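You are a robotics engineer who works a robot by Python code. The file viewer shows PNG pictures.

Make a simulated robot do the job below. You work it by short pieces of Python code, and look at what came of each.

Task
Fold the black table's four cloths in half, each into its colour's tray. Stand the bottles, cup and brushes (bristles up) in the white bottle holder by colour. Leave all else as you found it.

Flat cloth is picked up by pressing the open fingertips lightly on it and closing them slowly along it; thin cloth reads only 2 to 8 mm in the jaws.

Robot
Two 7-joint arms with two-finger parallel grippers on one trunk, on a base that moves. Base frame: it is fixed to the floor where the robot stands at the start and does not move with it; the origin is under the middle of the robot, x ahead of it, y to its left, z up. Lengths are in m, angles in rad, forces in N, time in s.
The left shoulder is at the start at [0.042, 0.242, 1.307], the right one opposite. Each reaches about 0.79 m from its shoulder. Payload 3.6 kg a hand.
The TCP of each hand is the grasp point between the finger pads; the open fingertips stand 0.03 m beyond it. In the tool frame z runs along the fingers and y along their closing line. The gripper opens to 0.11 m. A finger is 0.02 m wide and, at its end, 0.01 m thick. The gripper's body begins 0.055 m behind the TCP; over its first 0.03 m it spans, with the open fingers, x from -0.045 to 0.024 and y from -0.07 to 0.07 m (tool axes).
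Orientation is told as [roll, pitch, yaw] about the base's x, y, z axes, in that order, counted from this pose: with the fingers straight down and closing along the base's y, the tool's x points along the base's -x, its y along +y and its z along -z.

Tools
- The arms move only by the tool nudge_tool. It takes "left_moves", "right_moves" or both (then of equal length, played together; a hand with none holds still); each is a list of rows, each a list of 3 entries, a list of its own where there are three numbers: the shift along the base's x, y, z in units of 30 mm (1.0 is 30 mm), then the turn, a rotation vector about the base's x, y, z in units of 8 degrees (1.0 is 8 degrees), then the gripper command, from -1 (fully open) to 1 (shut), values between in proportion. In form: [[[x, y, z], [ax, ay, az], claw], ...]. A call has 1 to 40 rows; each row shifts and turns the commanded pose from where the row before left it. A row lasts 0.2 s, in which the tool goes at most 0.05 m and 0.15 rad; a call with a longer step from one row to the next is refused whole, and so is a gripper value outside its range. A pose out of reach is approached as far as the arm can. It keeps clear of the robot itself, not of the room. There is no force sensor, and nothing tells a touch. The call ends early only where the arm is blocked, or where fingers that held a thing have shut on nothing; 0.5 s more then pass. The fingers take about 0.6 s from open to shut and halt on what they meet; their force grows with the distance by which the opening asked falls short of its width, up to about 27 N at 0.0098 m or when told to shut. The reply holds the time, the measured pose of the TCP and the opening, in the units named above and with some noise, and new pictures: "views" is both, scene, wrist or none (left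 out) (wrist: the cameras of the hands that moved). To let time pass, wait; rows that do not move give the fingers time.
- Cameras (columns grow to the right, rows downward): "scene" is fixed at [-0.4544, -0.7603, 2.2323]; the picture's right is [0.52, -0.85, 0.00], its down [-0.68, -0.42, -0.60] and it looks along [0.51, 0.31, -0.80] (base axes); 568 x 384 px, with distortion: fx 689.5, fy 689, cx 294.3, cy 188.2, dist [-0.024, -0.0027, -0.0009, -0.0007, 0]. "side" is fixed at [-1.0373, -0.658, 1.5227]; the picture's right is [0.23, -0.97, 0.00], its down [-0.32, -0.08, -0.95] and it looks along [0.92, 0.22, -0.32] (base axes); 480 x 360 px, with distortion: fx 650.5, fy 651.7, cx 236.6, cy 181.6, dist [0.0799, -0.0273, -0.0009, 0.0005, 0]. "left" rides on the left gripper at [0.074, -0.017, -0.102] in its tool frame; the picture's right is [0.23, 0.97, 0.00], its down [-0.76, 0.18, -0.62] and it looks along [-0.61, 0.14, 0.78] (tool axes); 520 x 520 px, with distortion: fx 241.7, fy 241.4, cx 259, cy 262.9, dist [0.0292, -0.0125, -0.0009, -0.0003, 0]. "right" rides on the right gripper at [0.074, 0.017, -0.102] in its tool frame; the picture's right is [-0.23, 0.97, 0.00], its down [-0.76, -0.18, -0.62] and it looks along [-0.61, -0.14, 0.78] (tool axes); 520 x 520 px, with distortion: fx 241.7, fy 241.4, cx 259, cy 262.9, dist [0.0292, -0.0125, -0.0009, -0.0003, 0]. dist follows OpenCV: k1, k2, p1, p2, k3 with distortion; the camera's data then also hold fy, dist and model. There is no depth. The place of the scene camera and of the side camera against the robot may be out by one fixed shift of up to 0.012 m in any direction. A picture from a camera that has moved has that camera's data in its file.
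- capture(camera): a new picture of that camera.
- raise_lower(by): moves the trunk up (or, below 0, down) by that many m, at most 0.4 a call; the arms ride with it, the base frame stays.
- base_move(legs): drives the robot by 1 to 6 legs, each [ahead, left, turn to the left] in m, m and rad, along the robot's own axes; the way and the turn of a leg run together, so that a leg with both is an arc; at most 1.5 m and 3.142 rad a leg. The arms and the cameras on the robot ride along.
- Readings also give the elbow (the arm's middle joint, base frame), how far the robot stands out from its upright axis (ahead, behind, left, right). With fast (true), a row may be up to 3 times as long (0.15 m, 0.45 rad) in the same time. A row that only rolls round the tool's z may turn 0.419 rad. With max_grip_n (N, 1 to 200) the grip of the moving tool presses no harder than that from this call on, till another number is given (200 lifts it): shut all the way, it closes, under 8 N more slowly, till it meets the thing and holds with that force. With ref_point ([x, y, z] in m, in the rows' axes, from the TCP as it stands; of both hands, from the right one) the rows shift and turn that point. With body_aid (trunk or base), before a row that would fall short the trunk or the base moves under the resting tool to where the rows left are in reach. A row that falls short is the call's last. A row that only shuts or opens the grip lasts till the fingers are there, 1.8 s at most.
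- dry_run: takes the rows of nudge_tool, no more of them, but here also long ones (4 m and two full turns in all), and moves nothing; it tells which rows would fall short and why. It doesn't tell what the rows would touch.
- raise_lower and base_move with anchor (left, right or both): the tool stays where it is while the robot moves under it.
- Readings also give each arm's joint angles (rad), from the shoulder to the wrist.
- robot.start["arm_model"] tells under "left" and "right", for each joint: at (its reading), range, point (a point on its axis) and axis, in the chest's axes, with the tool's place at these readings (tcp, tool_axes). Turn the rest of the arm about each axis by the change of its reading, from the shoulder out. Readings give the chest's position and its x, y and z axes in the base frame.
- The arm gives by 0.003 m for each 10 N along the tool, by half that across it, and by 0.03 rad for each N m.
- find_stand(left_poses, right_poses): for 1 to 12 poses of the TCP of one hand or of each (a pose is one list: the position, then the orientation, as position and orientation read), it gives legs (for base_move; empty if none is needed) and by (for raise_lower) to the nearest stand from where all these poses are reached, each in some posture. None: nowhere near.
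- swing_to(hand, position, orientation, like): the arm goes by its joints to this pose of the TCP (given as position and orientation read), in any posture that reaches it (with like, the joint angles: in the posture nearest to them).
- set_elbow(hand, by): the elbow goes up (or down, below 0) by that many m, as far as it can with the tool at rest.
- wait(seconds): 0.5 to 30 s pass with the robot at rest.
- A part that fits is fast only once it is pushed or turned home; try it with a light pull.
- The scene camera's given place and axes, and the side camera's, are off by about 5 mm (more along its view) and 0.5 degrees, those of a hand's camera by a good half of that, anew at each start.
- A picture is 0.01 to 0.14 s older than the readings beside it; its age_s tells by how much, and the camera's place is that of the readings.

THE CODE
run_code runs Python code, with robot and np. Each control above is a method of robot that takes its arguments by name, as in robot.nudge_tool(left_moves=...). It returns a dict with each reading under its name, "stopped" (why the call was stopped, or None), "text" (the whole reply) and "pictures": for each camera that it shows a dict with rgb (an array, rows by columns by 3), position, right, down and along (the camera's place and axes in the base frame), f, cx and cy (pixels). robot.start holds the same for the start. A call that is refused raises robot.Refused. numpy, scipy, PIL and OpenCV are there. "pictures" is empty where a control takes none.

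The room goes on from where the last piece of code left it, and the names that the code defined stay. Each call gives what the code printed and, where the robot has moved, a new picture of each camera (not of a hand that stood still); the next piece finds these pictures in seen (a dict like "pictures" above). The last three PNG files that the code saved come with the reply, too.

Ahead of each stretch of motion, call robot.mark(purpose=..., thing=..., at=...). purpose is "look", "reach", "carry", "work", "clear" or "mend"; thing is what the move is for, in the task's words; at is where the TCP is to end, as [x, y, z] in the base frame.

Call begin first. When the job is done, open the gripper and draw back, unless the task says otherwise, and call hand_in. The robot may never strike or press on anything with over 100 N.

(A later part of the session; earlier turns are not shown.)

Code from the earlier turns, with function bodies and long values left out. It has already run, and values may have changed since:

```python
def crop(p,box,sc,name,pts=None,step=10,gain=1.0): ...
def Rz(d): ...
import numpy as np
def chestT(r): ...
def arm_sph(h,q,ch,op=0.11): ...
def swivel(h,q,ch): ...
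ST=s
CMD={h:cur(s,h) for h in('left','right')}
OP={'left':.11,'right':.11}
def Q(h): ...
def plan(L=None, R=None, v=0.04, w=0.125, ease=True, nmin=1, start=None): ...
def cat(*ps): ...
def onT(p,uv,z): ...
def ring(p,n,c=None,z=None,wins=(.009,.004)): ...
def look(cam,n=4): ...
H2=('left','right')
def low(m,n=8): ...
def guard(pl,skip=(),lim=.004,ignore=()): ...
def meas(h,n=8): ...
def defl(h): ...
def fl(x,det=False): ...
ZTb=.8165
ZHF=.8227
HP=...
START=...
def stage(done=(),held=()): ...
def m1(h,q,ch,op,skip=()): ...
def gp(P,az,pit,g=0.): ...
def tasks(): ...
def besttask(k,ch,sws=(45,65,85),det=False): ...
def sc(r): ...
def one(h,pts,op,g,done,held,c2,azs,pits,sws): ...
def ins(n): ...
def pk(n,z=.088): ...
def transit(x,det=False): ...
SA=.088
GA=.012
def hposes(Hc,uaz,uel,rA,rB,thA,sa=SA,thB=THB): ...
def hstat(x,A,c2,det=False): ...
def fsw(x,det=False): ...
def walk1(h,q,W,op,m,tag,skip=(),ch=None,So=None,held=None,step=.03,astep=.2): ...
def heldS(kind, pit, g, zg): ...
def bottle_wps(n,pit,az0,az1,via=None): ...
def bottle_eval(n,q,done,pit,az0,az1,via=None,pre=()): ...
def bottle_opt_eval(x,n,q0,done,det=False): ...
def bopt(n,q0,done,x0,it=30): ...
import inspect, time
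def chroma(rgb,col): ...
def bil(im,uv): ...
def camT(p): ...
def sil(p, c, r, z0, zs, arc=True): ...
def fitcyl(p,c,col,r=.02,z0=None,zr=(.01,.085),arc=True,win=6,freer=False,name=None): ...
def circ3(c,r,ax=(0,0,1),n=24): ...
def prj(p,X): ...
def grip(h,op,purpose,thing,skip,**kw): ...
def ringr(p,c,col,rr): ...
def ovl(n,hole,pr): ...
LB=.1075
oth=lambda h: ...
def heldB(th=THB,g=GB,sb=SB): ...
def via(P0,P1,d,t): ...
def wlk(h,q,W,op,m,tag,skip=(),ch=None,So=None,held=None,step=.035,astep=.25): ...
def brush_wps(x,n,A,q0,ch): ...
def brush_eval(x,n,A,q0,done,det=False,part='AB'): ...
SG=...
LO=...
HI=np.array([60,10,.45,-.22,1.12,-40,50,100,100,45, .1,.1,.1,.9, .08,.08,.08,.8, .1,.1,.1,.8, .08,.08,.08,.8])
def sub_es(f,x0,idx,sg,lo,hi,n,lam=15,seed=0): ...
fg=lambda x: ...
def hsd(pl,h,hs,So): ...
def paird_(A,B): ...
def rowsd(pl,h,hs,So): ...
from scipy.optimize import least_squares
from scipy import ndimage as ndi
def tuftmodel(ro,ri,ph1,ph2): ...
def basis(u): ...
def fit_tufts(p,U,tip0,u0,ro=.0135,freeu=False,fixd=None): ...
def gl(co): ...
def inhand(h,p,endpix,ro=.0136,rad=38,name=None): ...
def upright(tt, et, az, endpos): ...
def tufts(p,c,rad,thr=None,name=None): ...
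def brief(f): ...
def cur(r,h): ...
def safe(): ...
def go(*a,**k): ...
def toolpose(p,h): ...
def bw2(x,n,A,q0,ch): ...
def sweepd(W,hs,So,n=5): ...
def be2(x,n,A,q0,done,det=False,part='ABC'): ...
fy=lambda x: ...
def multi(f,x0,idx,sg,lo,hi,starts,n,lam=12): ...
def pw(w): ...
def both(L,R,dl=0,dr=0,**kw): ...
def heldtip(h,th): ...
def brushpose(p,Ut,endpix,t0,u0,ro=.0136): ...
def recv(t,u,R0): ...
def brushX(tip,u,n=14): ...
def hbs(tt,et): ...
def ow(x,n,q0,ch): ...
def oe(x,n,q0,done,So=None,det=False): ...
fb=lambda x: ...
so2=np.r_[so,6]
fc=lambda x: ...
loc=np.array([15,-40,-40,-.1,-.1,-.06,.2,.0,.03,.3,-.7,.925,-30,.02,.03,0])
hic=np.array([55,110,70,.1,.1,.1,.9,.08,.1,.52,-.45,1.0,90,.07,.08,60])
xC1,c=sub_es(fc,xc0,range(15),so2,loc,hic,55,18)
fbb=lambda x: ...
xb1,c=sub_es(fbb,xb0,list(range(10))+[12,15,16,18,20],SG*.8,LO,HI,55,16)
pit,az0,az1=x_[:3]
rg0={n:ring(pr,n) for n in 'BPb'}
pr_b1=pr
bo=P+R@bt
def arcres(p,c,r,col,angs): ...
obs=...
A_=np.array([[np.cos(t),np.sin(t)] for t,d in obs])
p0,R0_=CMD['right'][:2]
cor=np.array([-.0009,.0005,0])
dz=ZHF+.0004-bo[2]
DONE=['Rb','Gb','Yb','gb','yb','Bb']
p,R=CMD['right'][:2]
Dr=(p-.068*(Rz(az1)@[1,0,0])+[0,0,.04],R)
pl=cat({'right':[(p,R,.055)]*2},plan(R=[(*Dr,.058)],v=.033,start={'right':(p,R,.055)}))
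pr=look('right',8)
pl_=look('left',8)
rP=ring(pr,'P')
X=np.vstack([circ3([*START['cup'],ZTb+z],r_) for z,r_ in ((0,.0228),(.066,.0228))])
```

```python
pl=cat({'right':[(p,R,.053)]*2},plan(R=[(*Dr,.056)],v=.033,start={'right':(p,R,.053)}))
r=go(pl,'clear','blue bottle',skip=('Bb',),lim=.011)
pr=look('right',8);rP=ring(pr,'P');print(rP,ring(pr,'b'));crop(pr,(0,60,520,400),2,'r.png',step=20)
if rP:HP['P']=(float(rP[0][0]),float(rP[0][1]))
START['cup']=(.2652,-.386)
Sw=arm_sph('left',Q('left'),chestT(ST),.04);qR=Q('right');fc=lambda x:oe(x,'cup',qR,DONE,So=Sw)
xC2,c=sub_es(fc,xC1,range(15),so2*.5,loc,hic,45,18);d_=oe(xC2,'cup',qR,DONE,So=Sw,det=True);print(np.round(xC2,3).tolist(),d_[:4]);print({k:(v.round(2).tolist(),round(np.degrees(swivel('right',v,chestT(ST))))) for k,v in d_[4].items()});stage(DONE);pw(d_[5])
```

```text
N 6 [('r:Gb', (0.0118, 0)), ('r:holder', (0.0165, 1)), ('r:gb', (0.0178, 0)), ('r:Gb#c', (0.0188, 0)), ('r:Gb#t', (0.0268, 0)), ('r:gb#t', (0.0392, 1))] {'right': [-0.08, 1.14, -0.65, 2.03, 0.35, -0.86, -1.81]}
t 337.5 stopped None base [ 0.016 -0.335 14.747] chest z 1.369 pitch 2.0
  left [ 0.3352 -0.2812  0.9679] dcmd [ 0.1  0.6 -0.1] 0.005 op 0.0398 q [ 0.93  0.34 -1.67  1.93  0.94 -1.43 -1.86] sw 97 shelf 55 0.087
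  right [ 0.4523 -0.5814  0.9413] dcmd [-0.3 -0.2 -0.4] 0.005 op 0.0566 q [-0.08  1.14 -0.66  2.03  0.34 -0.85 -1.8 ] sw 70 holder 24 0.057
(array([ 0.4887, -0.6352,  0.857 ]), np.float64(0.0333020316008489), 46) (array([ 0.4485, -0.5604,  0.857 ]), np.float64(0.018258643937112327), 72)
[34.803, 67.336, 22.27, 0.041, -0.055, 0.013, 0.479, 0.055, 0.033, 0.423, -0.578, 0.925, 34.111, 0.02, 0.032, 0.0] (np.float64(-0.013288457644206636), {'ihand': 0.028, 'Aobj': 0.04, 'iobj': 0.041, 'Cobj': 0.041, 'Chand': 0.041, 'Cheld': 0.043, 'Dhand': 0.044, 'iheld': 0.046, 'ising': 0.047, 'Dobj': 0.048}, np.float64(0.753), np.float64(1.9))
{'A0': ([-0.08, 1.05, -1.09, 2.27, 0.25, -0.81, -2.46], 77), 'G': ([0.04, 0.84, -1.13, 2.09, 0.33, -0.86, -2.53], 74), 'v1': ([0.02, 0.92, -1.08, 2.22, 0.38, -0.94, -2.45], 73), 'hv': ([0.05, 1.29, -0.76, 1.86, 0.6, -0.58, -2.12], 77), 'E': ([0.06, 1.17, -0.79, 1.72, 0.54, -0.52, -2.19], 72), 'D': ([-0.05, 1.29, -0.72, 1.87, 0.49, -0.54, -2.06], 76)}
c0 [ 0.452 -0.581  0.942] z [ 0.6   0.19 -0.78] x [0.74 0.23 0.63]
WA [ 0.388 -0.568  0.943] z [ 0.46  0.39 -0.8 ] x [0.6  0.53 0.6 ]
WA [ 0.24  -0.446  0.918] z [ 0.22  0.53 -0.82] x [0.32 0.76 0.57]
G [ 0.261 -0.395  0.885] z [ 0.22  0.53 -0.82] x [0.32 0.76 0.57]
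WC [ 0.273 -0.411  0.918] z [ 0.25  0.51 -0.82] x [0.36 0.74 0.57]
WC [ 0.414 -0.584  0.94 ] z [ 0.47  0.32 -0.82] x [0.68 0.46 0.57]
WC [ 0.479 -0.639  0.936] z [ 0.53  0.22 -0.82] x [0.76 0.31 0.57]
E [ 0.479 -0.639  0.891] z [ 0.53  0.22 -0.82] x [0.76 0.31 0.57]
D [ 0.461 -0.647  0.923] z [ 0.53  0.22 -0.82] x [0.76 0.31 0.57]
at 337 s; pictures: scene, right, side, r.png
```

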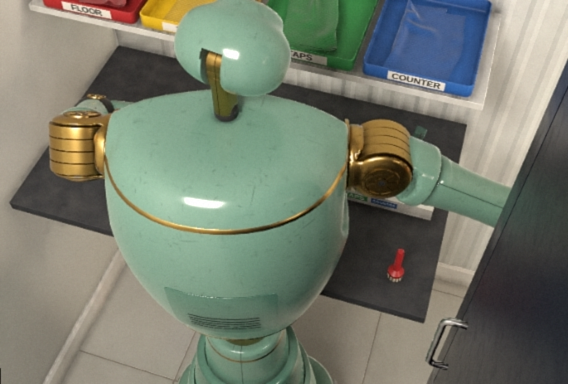

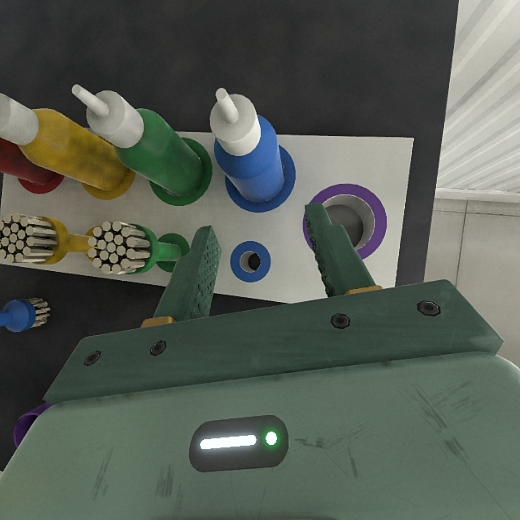

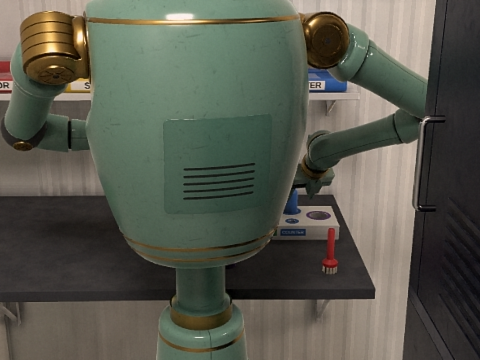

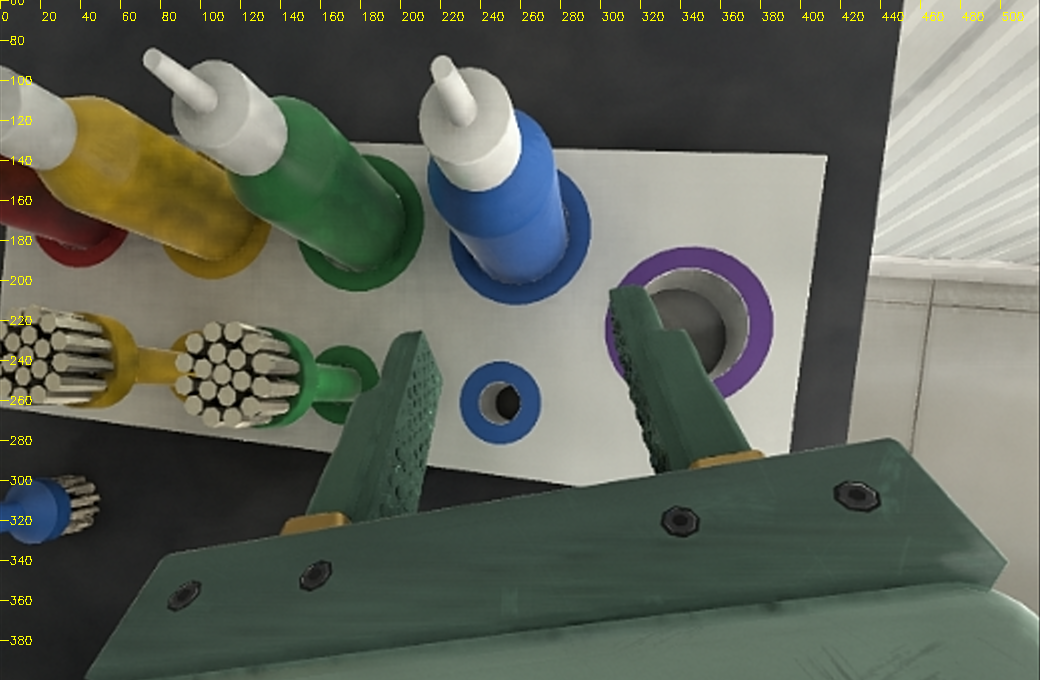

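```python
crop(pr_b1,(140,20,250,140),7,'h.png',pts=prj(pr_b1,circ3([*rg0['P'][0][:2],ZHF],.0244,n=36)))
wC=d_[5];pl=plan(R=[(*wC['WA'][0],.062),(*wC['WA'][1],.068)],v=.038)
r=go(pl,'reach','cup',lim=.015)
pr=look('right',8);X=np.vstack([circ3([*START['cup'],ZTb+z],r_) for z,r_ in ((0,.0228),(.066,.0228))])
crop(pr,(200,130,330,250),7,'r.png',pts=prj(pr,X),gain=1.4,step=5)
```

```text
N 10 [('r:jm', (0.0246, 8)), ('r:gb', (0.0315, 1)), ('r:cup', (0.0343, 8)), ('r:Bb', (0.0401, 0)), ('r:Bb#c', (0.0469, 0)), ('r:gb#t', (0.0469, 1))] {'right': [-0.09, 1.04, -1.08, 2.27, 0.25, -0.81, -2.47]}
t 339.8 stopped None base [ 0.016 -0.335 14.747] chest z 1.368 pitch 2.0
  left [ 0.3351 -0.2812  0.9681] dcmd [-0.   0.6  0.1] 0.005 op 0.0398 q [ 0.94  0.34 -1.67  1.93  0.94 -1.43 -1.86] sw 96 shelf 55 0.087
  right [ 0.2398 -0.4456  0.9175] dcmd [-0.4  0.3 -0.8] 0.004 op 0.0679 q [-0.09  1.04 -1.09  2.27  0.25 -0.81 -2.46] sw 76 cab 2 0.071
at 340 s; pictures: scene, right, side, h.png, r.png
```

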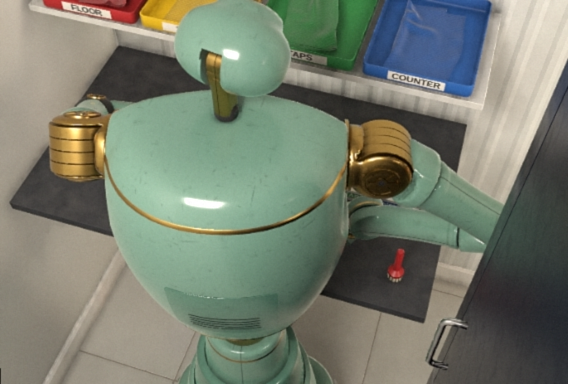

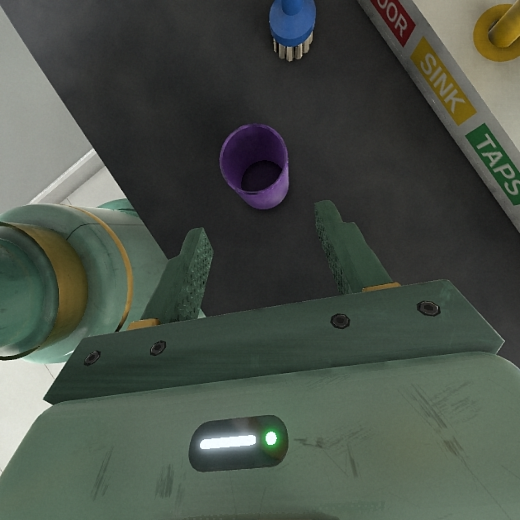

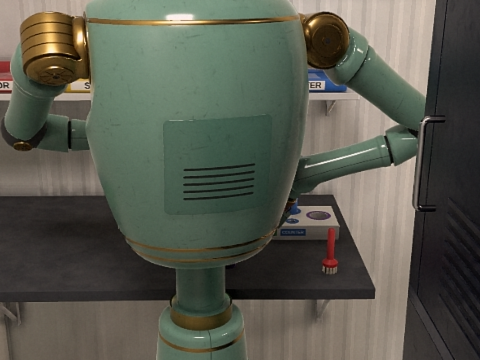

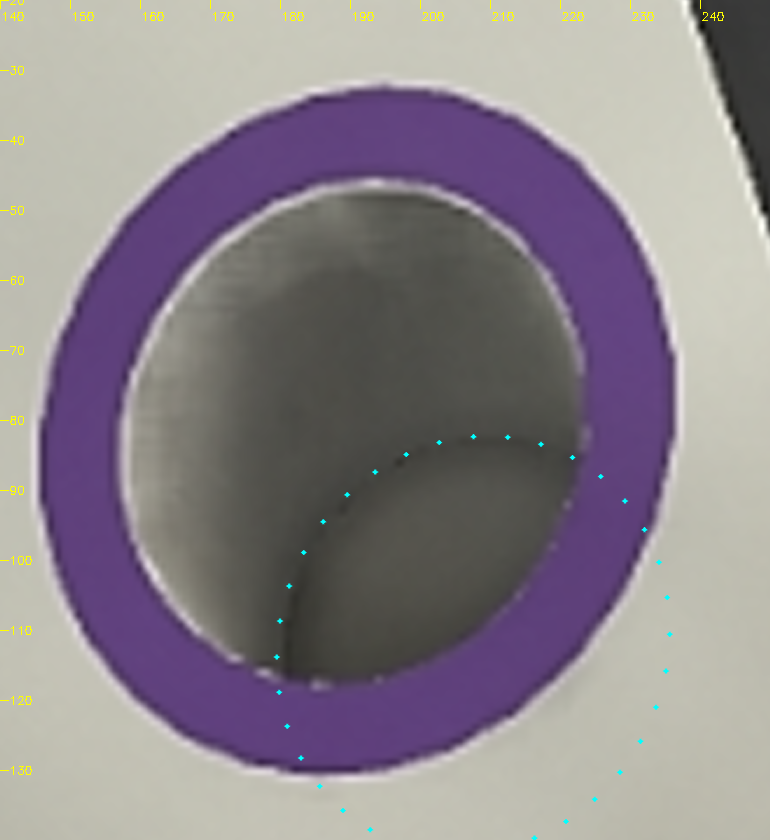

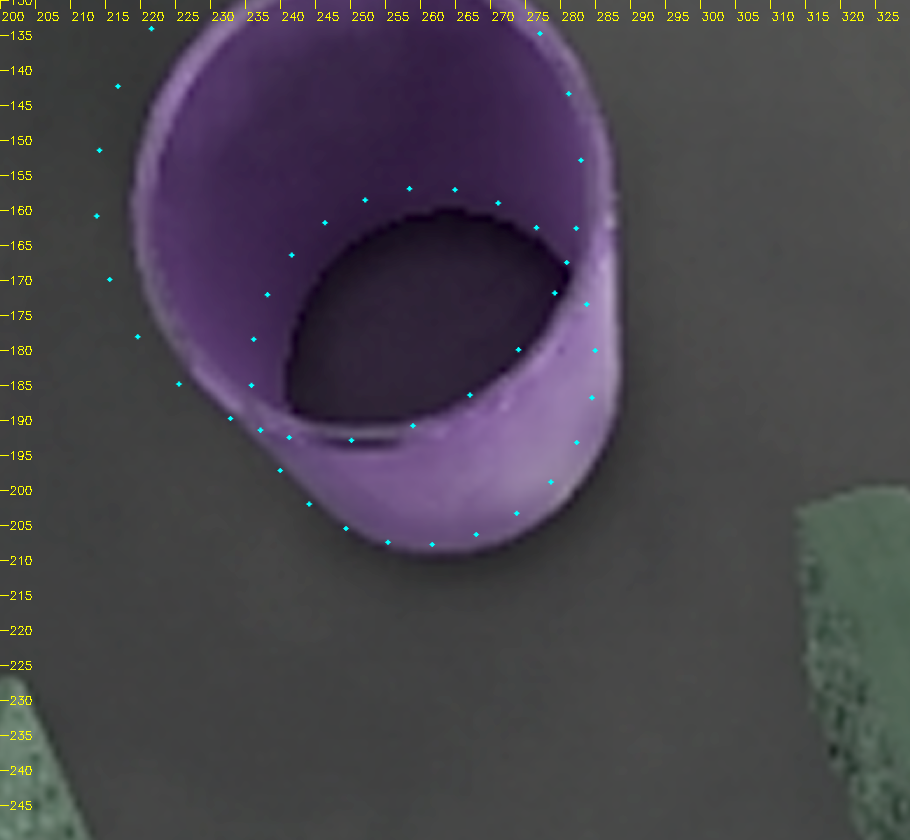

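```python
c1=np.ravel(onT(pr,(253.3,157.8),ZTb+.066))[:2];c2=fitcyl(pr,c1,'P',r=.0228,zr=(.004,.06),name='c.png');print(c1,c2)
START['cup']=tuple(map(float,(c1+c2[0])/2 if np.linalg.norm(c1-c2[0])<.002 else c1));print(START['cup'])
pit,az0,az1=xC2[:3];stage(DONE);G=gp(np.r_[START['cup'],ZTb+.054],az0,pit,.018)
pl=plan(R=[(G[0]-.012*(Rz(az0)@[1,0,0])+[0,0,.014],G[1],.066),(*G,.064)],v=.024)
r=go(pl,'reach','cup',skip=('cup',),lim=.015)
pr=look('right',6);X=np.vstack([circ3([*START['cup'],ZTb+z],r_) for z,r_ in ((0,.0228),(.066,.0228))])
crop(pr,(190,160,330,300),6,'r.png',pts=prj(pr,X),gain=1.4,step=5)
```

```text
[ 0.2679 -0.3886] (array([ 0.2671, -0.3883]), 0.0228, 0.24, 41)
(0.2674844831357057, -0.388463011473135)
N 5 [('r:jm', (0.0257, 0)), ('r:ik', (0.0498, 2)), ('pair', (0.0561, 4)), ('r:chest', (0.0716, 1)), ('r:cab', (0.0737, 0)), ('r:bb', (0.0906, 4))] {'right': [0.04, 0.85, -1.13, 2.09, 0.34, -0.85, -2.54]}
t 341.1 stopped None base [ 0.016 -0.335 14.747] chest z 1.368 pitch 2.0
  left [ 0.3352 -0.2812  0.968 ] dcmd [0.1 0.6 0. ] 0.005 op 0.0398 q [ 0.94  0.34 -1.67  1.93  0.94 -1.43 -1.86] sw 96 shelf 55 0.086
  right [ 0.2631 -0.398   0.8847] dcmd [-0.5 -0.1 -0.6] 0.002 op 0.0647 q [ 0.04  0.85 -1.14  2.09  0.33 -0.85 -2.53] sw 74 cab 3 0.088
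at 341 s; pictures: scene, right, side, c.png, r.png
```

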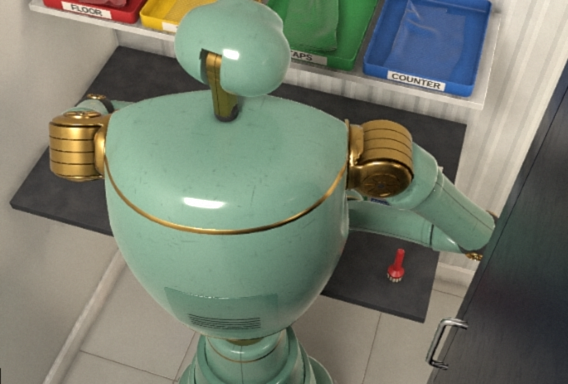

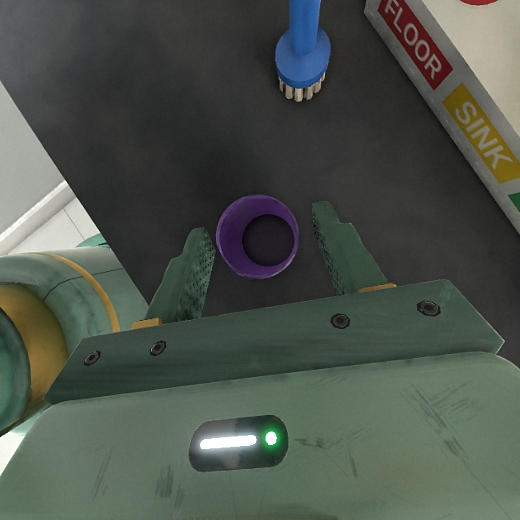

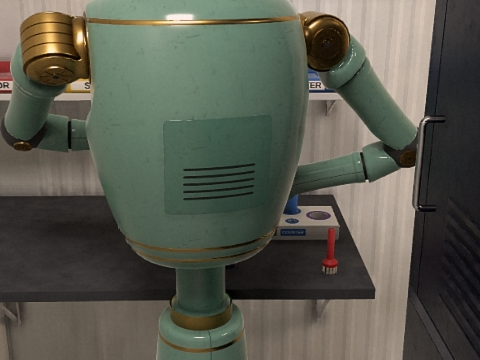

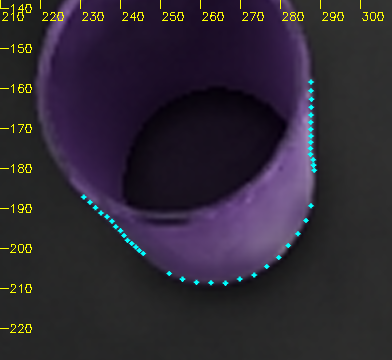

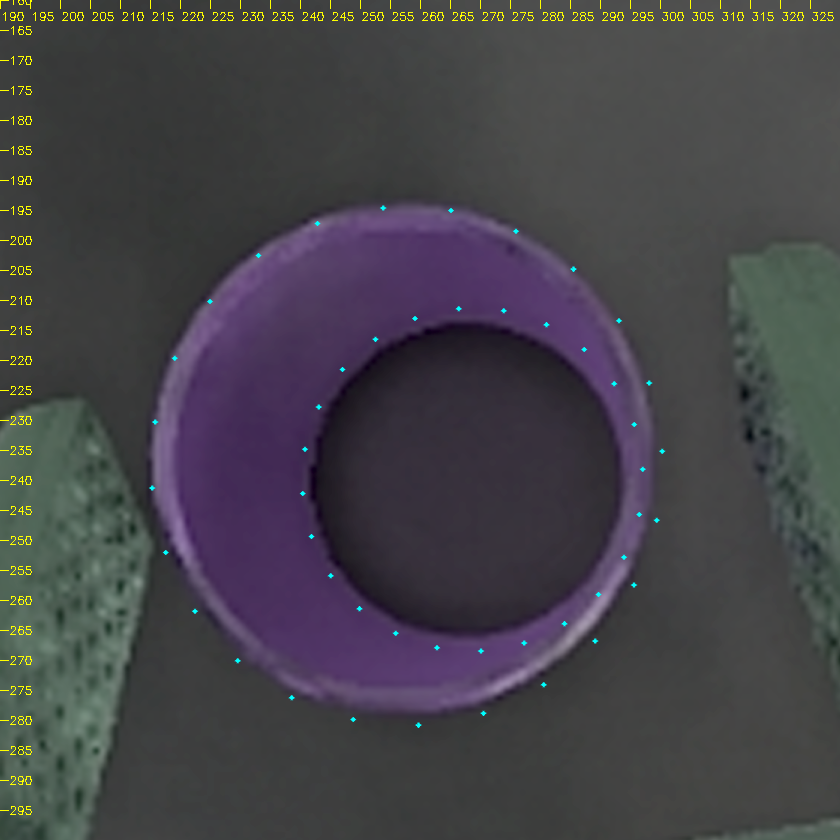

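```python
r=grip('right',0,'reach','cup',('cup',),max_grip_n=10)
pr=look('right',8);pr_c1=pr
def darkdisc(p,c0=(267.8,239.8),r0=26):
    g=p['rgb'].astype(np.float32);g=g[...,0]+g[...,2];E=[]
    for t in np.linspace(0,2*np.pi,48,endpoint=False):
        rs=np.arange(r0-3.5,r0+3.5,.1);d=np.array([np.cos(t),np.sin(t)]);s=bil(g,np.array(c0)+rs[:,None]*d);k=np.maximum(np.gradient(ndi.gaussian_filter1d(s,4)),0)**4;E.append(np.array(c0)+d*(k@rs/k.sum()))
    E=np.array(E);s=least_squares(lambda x:np.linalg.norm(E-x[:2],axis=1)-x[2],[*c0,r0],loss='soft_l1',f_scale=.3);return s.x
dc=darkdisc(pr);P,R=meas('right');b0=np.ravel(onT(pr,dc[:2],ZTb+.003));b0[2]=ZTb;bt=R.T@(b0-P);ut=R.T@[0,0,1.];print(dc,b0,(bt*1000).round(1),ut.round(3))
crop(pr,(190,160,330,300),5,'r.png',pts=prj(pr,X),gain=1.4,step=5)
stage(DONE,['cup']);ch=chestT(ST);hs=heldS('cup',pit,.018,.054);s=np.r_[START['cup'],ZTb+.054];e=np.r_[HP['P'],ZHF+.054]
WC=[gp(s+[.012,-.018,.036],az0-3,pit,.018),gp([.41,-.572,.932],35,pit,.018),gp(e+[0,0,.043],az1,pit,.018)]
pl=plan(R=[(*P_,0) for P_ in WC],v=.036)
print([np.round(x[0]+x[1]@bt,3).tolist() for x in pl['right']])
m={};wlk('right',Q('right'),pl['right'],.046,m,'C',held=hs,ch=ch,step=.015,So=Sw);print(low(m,6));guard(pl)
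```

```text
N 1 [('r:jm', (0.0418, 0)), ('r:ik', (0.0496, 0)), ('pair', (0.0561, 0)), ('r:chest', (0.0797, 0)), ('r:cab', (0.0884, 0)), ('r:table', (0.0917, 0))] {'right': [0.04, 0.85, -1.14, 2.09, 0.34, -0.85, -2.53]}
t 343.2 stopped None base [ 0.016 -0.335 14.747] chest z 1.368 pitch 2.0
  left [ 0.3352 -0.2812  0.968 ] dcmd [0.1 0.6 0. ] 0.005 op 0.0398 q [ 0.94  0.34 -1.67  1.93  0.94 -1.43 -1.86] sw 96 shelf 55 0.086
  right [ 0.264  -0.3981  0.8845] dcmd [ 0.4 -0.2 -0.8] 0.003 op 0.0449 q [ 0.04  0.85 -1.14  2.09  0.34 -0.85 -2.53] sw 74 cab 3 0.089
[268.3932 240.0113  26.2221] [ 0.2684 -0.3886  0.8165] [-30.4   0.6  61.7] [ 0.571 -0.002 -0.821]
[[0.271, -0.394, 0.831], [0.279, -0.406, 0.853], [0.294, -0.427, 0.861], [0.312, -0.452, 0.867], [0.333, -0.481, 0.872], [0.356, -0.511, 0.876], [0.381, -0.54, 0.878], [0.405, -0.567, 0.879], [0.429, -0.59, 0.878], [0.456, -0.612, 0.874], [0.478, -0.628, 0.869], [0.489, -0.636, 0.866]]
{'Chh': 0.015, 'Cobj': 0.041, 'Chand': 0.043, 'Cheld': 0.045, 'Cjm': 0.05, 'Csing': 0.053}
N 12 [('r:jm', (0.0248, 3)), ('r:brA0', (0.0401, 11)), ('r:Bb', (0.0452, 10)), ('r:holder', (0.0485, 11)), ('r:ik', (0.0487, 9)), ('r:Bb#c', (0.0522, 10))] {'right': [0.06, 1.29, -0.78, 1.86, 0.59, -0.58, -2.12]}
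at 343 s; pictures: scene, right, side, r.png
```

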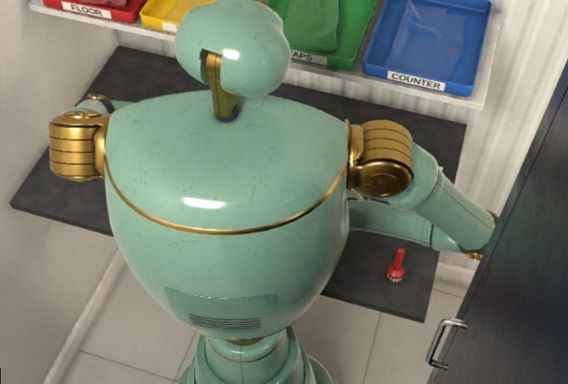

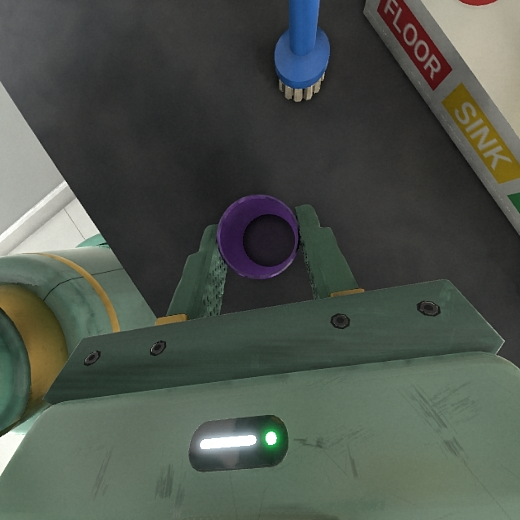

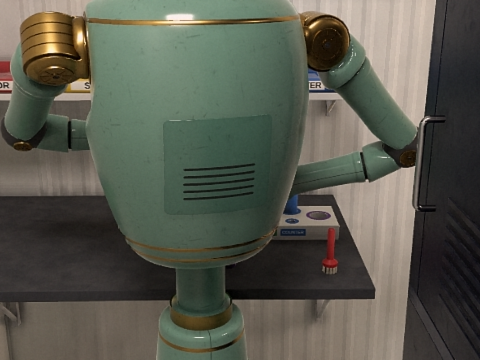

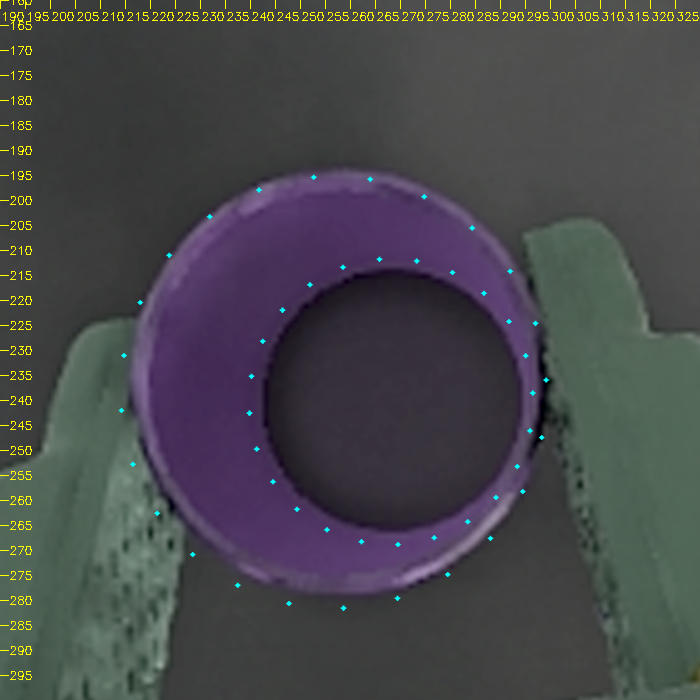

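```python
r=go(pl,'carry','cup',lim=.015)
pr=look('right',8);print(defl('right'),darkdisc(pr));P,R=meas('right');bo=P+R@bt;print('bottom',bo,R@ut)
print({n:ring(pr,n) for n in 'b'})
obs=[]
for n,col,r_,c in (('B','B',.0311,np.array(HP['P'])+[.0334,.0747]),('b','B',.0182,np.array(HP['P'])+[-.0408,.0744]),('P','P',.0333,HP['P'])):
    o=arcres(pr,c,r_,col,np.arange(0,360,10));print(n,[(round(np.degrees(t)),round(float(d)*1000,1)) for t,d in o])
X=np.vstack([circ3([*HP['P'],.857],.0333,n=36),circ3([*(np.array(HP['P'])+[.0334,.0747]),.857],.0311,n=36),circ3([*(np.array(HP['P'])+[-.0408,.0744]),.857],.0182,n=24)])
crop(pr,(130,130,350,310),4.5,'r.png',pts=prj(pr,X),gain=1.2)
```

```text
N 12 [('r:jm', (0.0248, 3)), ('r:brA0', (0.0401, 11)), ('r:Bb', (0.0452, 10)), ('r:holder', (0.0485, 11)), ('r:ik', (0.0487, 9)), ('r:Bb#c', (0.0522, 10))] {'right': [0.06, 1.29, -0.78, 1.86, 0.59, -0.58, -2.12]}
t 346.3 stopped None base [ 0.016 -0.335 14.747] chest z 1.369 pitch 2.0
  left [ 0.3353 -0.2813  0.9681] dcmd [0.1 0.5 0.1] 0.005 op 0.0398 q [ 0.93  0.34 -1.67  1.93  0.94 -1.43 -1.86] sw 96 shelf 55 0.086
  right [ 0.4792 -0.6401  0.9334] dcmd [ 0.  -1.  -1.1] 0.006 op 0.0449 q [ 0.04  1.28 -0.76  1.85  0.6  -0.56 -2.14] sw 77 brA0 55 0.041
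(array([ 0.1856, -0.8626, -1.2504]), array([ 4.0244, -3.3093,  4.4494])) [268.4124 240.0326  26.2207]
bottom [ 0.4893 -0.6363  0.8652] [-0.0033 -0.002   1.    ]
{'b': (array([ 0.4483, -0.5608,  0.857 ]), np.float64(0.018280756242787282), 44)}
B [(0, 0.7), (10, 0.4), (20, 1.7), (130, -0.4), (140, -0.6), (150, -0.8), (160, -0.8), (170, -0.8), (180, -0.7), (190, -0.8), (200, -0.8), (210, -0.8), (220, -0.6), (230, -0.6), (240, -0.5), (250, -0.4), (260, -0.2), (270, -0.0), (280, -0.0), (290, 0.2), (300, 0.4), (310, 0.5), (320, 0.6), (330, 0.6), (340, 0.7), (350, 0.8)]
b [(0, 0.5), (10, 0.4), (20, 0.4), (30, 0.3), (40, 0.3), (50, 0.3), (60, 0.2), (70, 0.2), (80, 0.0), (90, -0.1), (100, -0.1), (110, -0.2), (120, -0.2), (130, -0.2), (140, -0.2), (150, -0.3), (160, -0.3), (170, -0.4), (180, -0.4), (330, 0.3), (340, 0.3), (350, 0.3)]
P [(0, 1.8), (170, 0.8), (190, 0.2), (200, 0.1), (210, 0.0), (220, 0.2), (230, 0.1), (240, -0.1), (250, 0.1), (260, -2.1), (330, -0.7), (340, -0.5), (350, 0.2)]
at 346 s; pictures: scene, right, side, r.png
```

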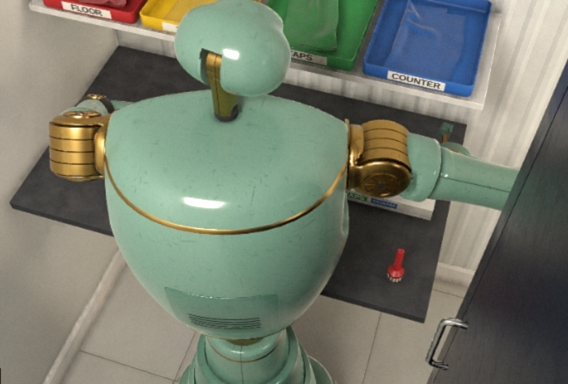

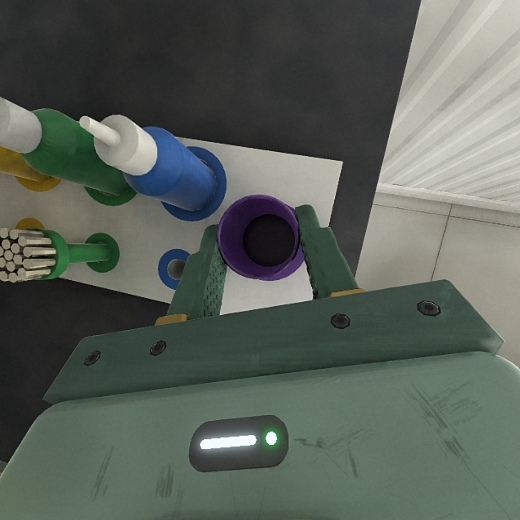

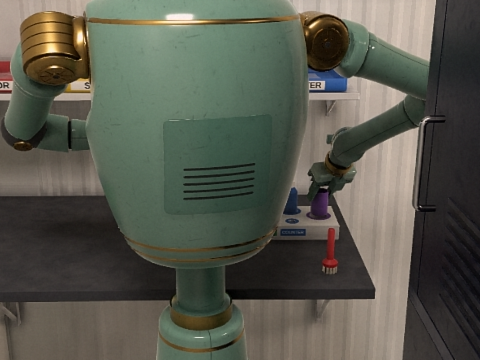

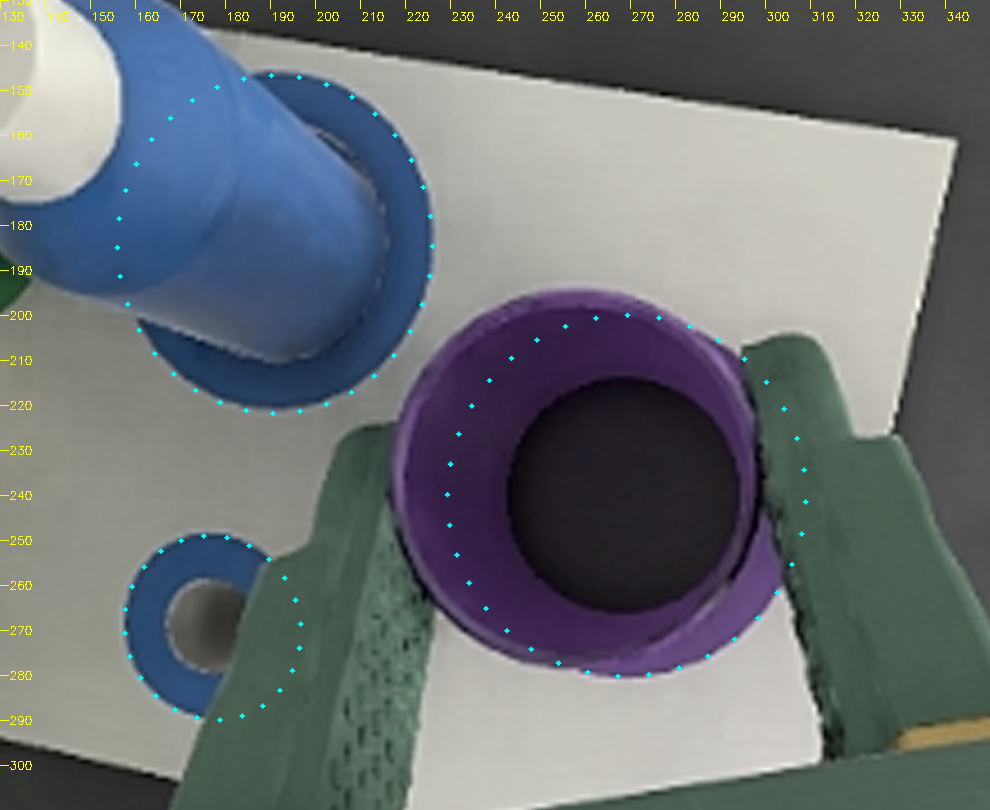

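```python
p0,R0_=CMD['right'][:2];cor=np.array([-.0003,.0011,0]);dz=ZHF+.0007-bo[2]
pl=plan(R=[(p0+cor+[0,0,-.003],R0_,0),(p0+cor+[0,0,dz],R0_,0)],v=.011)
r=go(pl,'carry','cup',lim=.002)
pr=look('right',6);print(defl('right'),darkdisc(pr));crop(pr,(190,160,340,310),5,'r.png',gain=1.3)
```

```text
N 6 [('r:holder', (0.0066, 5)), ('r:brA0', (0.0434, 0)), ('r:Bb', (0.0456, 5)), ('r:ik', (0.0499, 2)), ('r:Bb#c', (0.0526, 5)), ('r:Bb#t', (0.0606, 5))] {'right': [0.05, 1.17, -0.78, 1.72, 0.54, -0.52, -2.19]}
t 347.7 stopped None base [ 0.016 -0.335 14.747] chest z 1.369 pitch 2.0
  left [ 0.3352 -0.2813  0.9681] dcmd [0.  0.5 0.1] 0.005 op 0.0398 q [ 0.93  0.34 -1.67  1.93  0.94 -1.43 -1.86] sw 96 shelf 55 0.087
  right [ 0.4787 -0.6386  0.8929] dcmd [-0.2 -0.6  0.3] 0.005 op 0.0449 q [ 0.05  1.17 -0.79  1.73  0.53 -0.52 -2.17] sw 72 holder 24 0.008
(array([-0.0792, -0.7112,  0.0869]), array([ 3.305 , -2.785 , -3.4008])) [268.3928 240.0052  26.2187]
at 348 s; pictures: scene, right, side, r.png
```

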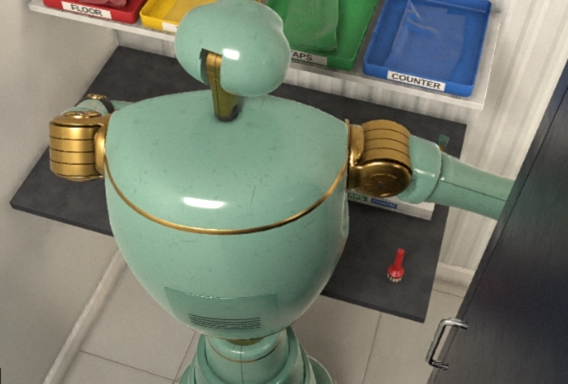

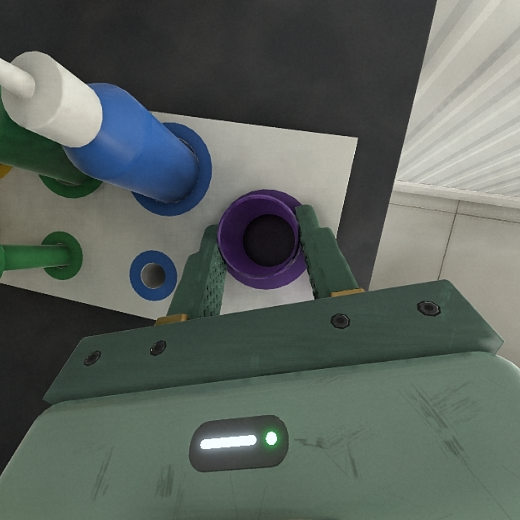

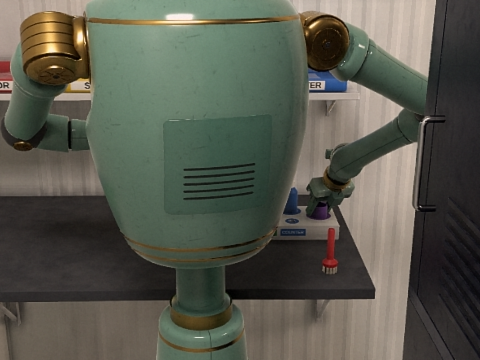

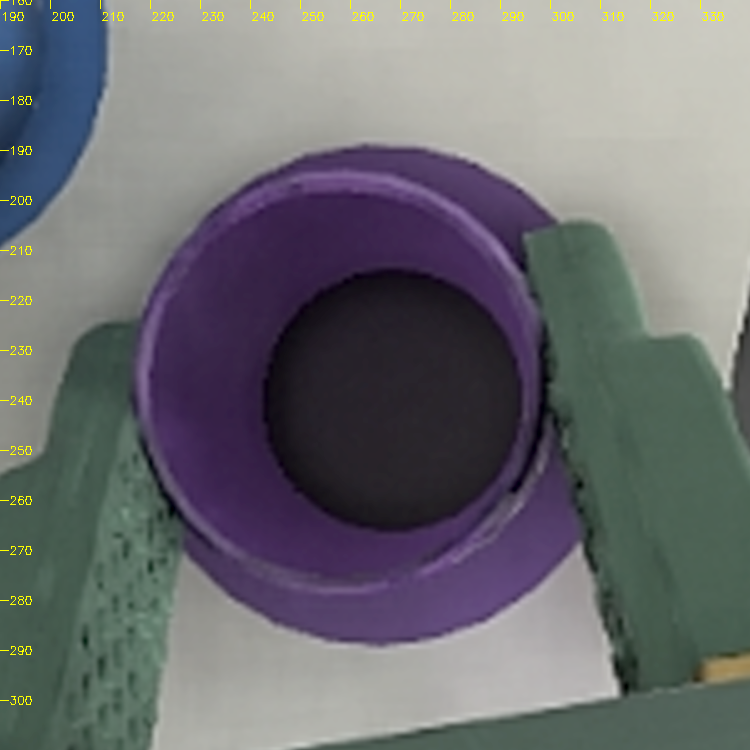

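```python
DONE=['Rb','Gb','Yb','gb','yb','Bb','cup'];HP['P']=(.489,-.6352);HP['b']=(.4484,-.5606)
pl_=look('left',8);crop(pl_,(220,175,290,245),10,'l.png',step=5,gain=1.3,pts=prj(pl_,np.vstack([circ3([*START['bb'],ZTb+z],r_,n=16) for z,r_ in ((.026,.0172),(LB,.0074))])))
p,R=CMD['right'][:2];DrC=(p-.025*(Rz(az1)@[1,0,0])+[0,0,.04],R)
stage(DONE);m={};qDc=walk1('right',Q('right'),[DrC],.058,m,'D',skip=('cup',),step=.01);print(low(m,4))
q0b={'left':Q('left'),'right':qDc};fbb=lambda x:be2(x,'bb','left',q0b,DONE)
xb1[10:13]=0;t0=time.time();xb2,c=sub_es(fbb,xb1,list(range(2,10))+list(range(14,26)),SG*.5,LO,HI,70,18);d_=be2(xb2,'bb','left',q0b,DONE,True);print(round(time.time()-t0),np.round(xb2,3).tolist(),d_[:4]);stage(DONE)
print({k:(v.round(2).tolist()) for k,v in d_[4].items()});pw(d_[5]);print(np.degrees(swivel('right',d_[4]['D'],chestT(ST))))
```

```text
{'Dhand': 0.038, 'Dsing': 0.043, 'Dobj': 0.043, 'Darm': 0.072}
64 [25.468, -33.886, 0.39, -0.533, 0.962, -76.278, 3.598, 70.111, 70.484, 2.749, 0.0, 0.0, 0.0, 0.5, -0.012, 0.034, -0.008, 0.448, -0.016, 0.009, 0.026, 0.552, -0.006, -0.007, -0.0, 0.532] (np.float64(-0.01606262741408775), {'Aobj': 0.032, 'iobj': 0.034, 'cobj': 0.04, 'pobj': 0.042, 'Dobj': 0.042, 'hobj': 0.044, 'psing': 0.045, 'Csing': 0.045, 'parm': 0.046, 'chh': 0.046}, np.float64(0.371), np.float64(4.94))
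{'pre': [-0.11, 1.61, -0.61, 2.23, 1.42, -0.5, -0.89], 'A0': [0.93, 0.34, -1.67, 1.92, 0.94, -1.43, -1.86], 'G': [0.87, 0.26, -1.7, 1.71, 0.83, -1.26, -1.97], 'Lf': [0.9, 0.29, -1.68, 1.81, 0.89, -1.35, -1.92], 'PA': [0.37, 0.01, -1.14, 1.35, 1.29, -0.5, -1.17], 'PB': [-0.09, 1.28, -0.56, 2.11, 1.33, -0.74, -0.86], 'RA': [0.34, 0.23, -1.12, 1.61, 1.3, -0.55, -1.08], 'hv': [-0.1, 1.03, -0.84, 2.11, -0.29, -1.25, -1.07], 'E': [-0.08, 0.94, -0.89, 1.94, -0.42, -1.16, -1.02], 'D': [-0.21, 1.02, -0.86, 2.14, -0.4, -1.3, -0.99]}
WA [ 0.335 -0.282  0.968] z [ 0.36 -0.24 -0.9 ] x [ 0.75 -0.5   0.43]
WA [ 0.335 -0.282  0.968] z [ 0.36 -0.24 -0.9 ] x [ 0.75 -0.5   0.43]
G [ 0.351 -0.293  0.915] z [ 0.36 -0.24 -0.9 ] x [ 0.75 -0.5   0.43]
Lf [ 0.346 -0.289  0.943] z [ 0.36 -0.24 -0.9 ] x [ 0.75 -0.5   0.43]
WL [ 0.345 -0.337  0.944] z [ 0.12 -0.62 -0.78] x [ 0.96  0.26 -0.06]
WL [ 0.368 -0.453  0.961] z [ 0.36 -0.87 -0.35] x [ 0.21  0.44 -0.87]
PA [ 0.368 -0.453  0.961] z [ 0.36 -0.87 -0.35] x [ 0.21  0.44 -0.87]
RA [ 0.346 -0.39   0.975] z [ 0.36 -0.87 -0.35] x [ 0.21  0.44 -0.87]
WB [ 0.4   -0.6    1.005] z [ 0.28  0.31 -0.91] x [ 0.86 -0.5   0.1 ]
WB [ 0.376 -0.57   1.025] z [ 0.17  0.5  -0.85] x [ 0.37 -0.83 -0.42]
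PB [ 0.387 -0.54   0.974] z [ 0.17  0.5  -0.85] x [ 0.37 -0.83 -0.42]
WC [ 0.405 -0.558  0.97 ] z [ 0.54  0.13 -0.83] x [ 0.72 -0.58  0.38]
WC [ 0.435 -0.561  0.967] z [ 0.87  0.04 -0.5 ] x [0.5  0.02 0.87]
E [ 0.435 -0.561  0.921] z [ 0.87  0.04 -0.5 ] x [0.5  0.02 0.87]
D [ 0.395 -0.563  0.956] z [ 0.87  0.04 -0.5 ] x [0.5  0.02 0.87]
cA [ 0.334 -0.281  0.969] z [ 0.36 -0.24 -0.9 ] x [ 0.75 -0.5   0.43]
cB [ 0.456 -0.647  0.933] z [ 0.53  0.22 -0.82] x [0.76 0.31 0.57]
69.97290889251353
at 348 s; pictures: l.png
```

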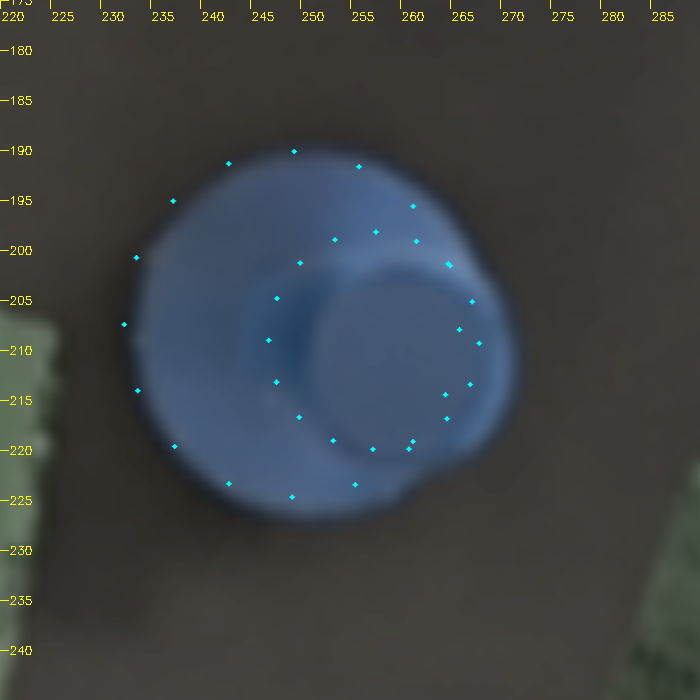

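```python
top=np.ravel(onT(pl_,(260.5,211),ZTb+LB+.003));print(top,np.ravel(onT(pl_,(251.3,208.3),ZTb+.029)));START['bb']=(float(top[0]),float(top[1]))
stage(DONE);p,R=CMD['right'][:2]
pl=cat({'right':[(p,R,.058)]*2},plan(R=[(*DrC,.06)],v=.03,start={'right':(p,R,.058)}))
r=go(pl,'clear','cup',skip=('cup',),lim=.004)
if r is not None and not r['stopped']:
    pr=look('right',4);crop(pr,(0,60,520,400),1.6,'r.png',step=20)
    q0b={h:Q(h) for h in H2};d_=be2(xb2,'bb','left',q0b,DONE,True);w=d_[5];print(d_[:2]);stage(DONE)
    G=gp(np.r_[START['bb'],ZTb+SA+.002],xb2[1],xb2[0],GA)
    a_=plan(R=[(*P,.06) for P in w['WB']],v=.034,w=.135)['right'];b_=plan(L=[(*G,.036)],v=.02)['left']
    pl={'right':a_,'left':[(*CMD['left'][:2],OP['left'])]*(len(a_)-len(b_))+list(b_)}
    r=go(pl,'reach','blue brush',skip=('bb',),lim=.015)
    pl_=look('left',6);X=np.vstack([circ3([*START['bb'],ZTb+.003+z],r_,n=16) for z,r_ in ((.026,.0172),(LB,.0074))])
    crop(pl_,(180,160,340,320),4,'l.png',pts=prj(pl_,X))
```

```text
[ 0.3537 -0.2968  0.927 ] [ 0.3543 -0.297   0.8455]
N 6 [('r:holder', (0.0067, 1)), ('r:Bb', (0.0298, 1)), ('r:Bb#c', (0.0368, 1)), ('r:Bb#t', (0.0448, 1)), ('r:ik', (0.0488, 1)), ('r:brA0', (0.0554, 5))] {'right': [-0.08, 1.32, -0.7, 1.91, 0.47, -0.55, -2.01]}
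t 349.5 stopped None base [ 0.016 -0.335 14.747] chest z 1.369 pitch 2.0
  left [ 0.3352 -0.2813  0.968 ] dcmd [0.  0.5 0. ] 0.005 op 0.0398 q [ 0.93  0.34 -1.67  1.93  0.94 -1.43 -1.86] sw 96 shelf 55 0.086
  right [ 0.4555 -0.6476  0.9315] dcmd [-0.3 -0.2 -1.1] 0.006 op 0.0577 q [-0.09  1.32 -0.7   1.91  0.45 -0.54 -1.99] sw 78 holder 11 0.046
(np.float64(-0.015915786218305798), {'Aobj': 0.031, 'iobj': 0.034, 'cobj': 0.04, 'pobj': 0.042, 'Dobj': 0.042, 'hobj': 0.044, 'psing': 0.045, 'Csing': 0.045, 'chh': 0.046, 'parm': 0.046})
N 15 [('r:cup', (0.0252, 0)), ('r:jm', (0.0274, 11)), ('r:shelf', (0.0445, 5)), ('r:brA0', (0.0466, 2)), ('l:holder', (0.049, 14)), ('r:ik', (0.0496, 7))] {'right': [-0.11, 1.61, -0.61, 2.23, 1.42, -0.5, -0.89], 'left': [0.87, 0.26, -1.7, 1.72, 0.83, -1.27, -1.96]}
t 352.9 stopped None base [ 0.016 -0.335 14.747] chest z 1.369 pitch 2.0
  left [ 0.3492 -0.2936  0.9166] dcmd [-0.2  0.3 -0.7] 0.005 op 0.0367 q [ 0.88  0.26 -1.71  1.72  0.84 -1.26 -1.95] sw 99 holder 12 0.049
  right [ 0.3759 -0.571   1.0239] dcmd [-0.5 -0.6 -1.1] 0.008 op 0.0577 q [-0.1   1.61 -0.63  2.24  1.39 -0.48 -0.87] sw 92 shelf 10 0.058
at 353 s; pictures: scene, right, left, side, r.png, l.png
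```

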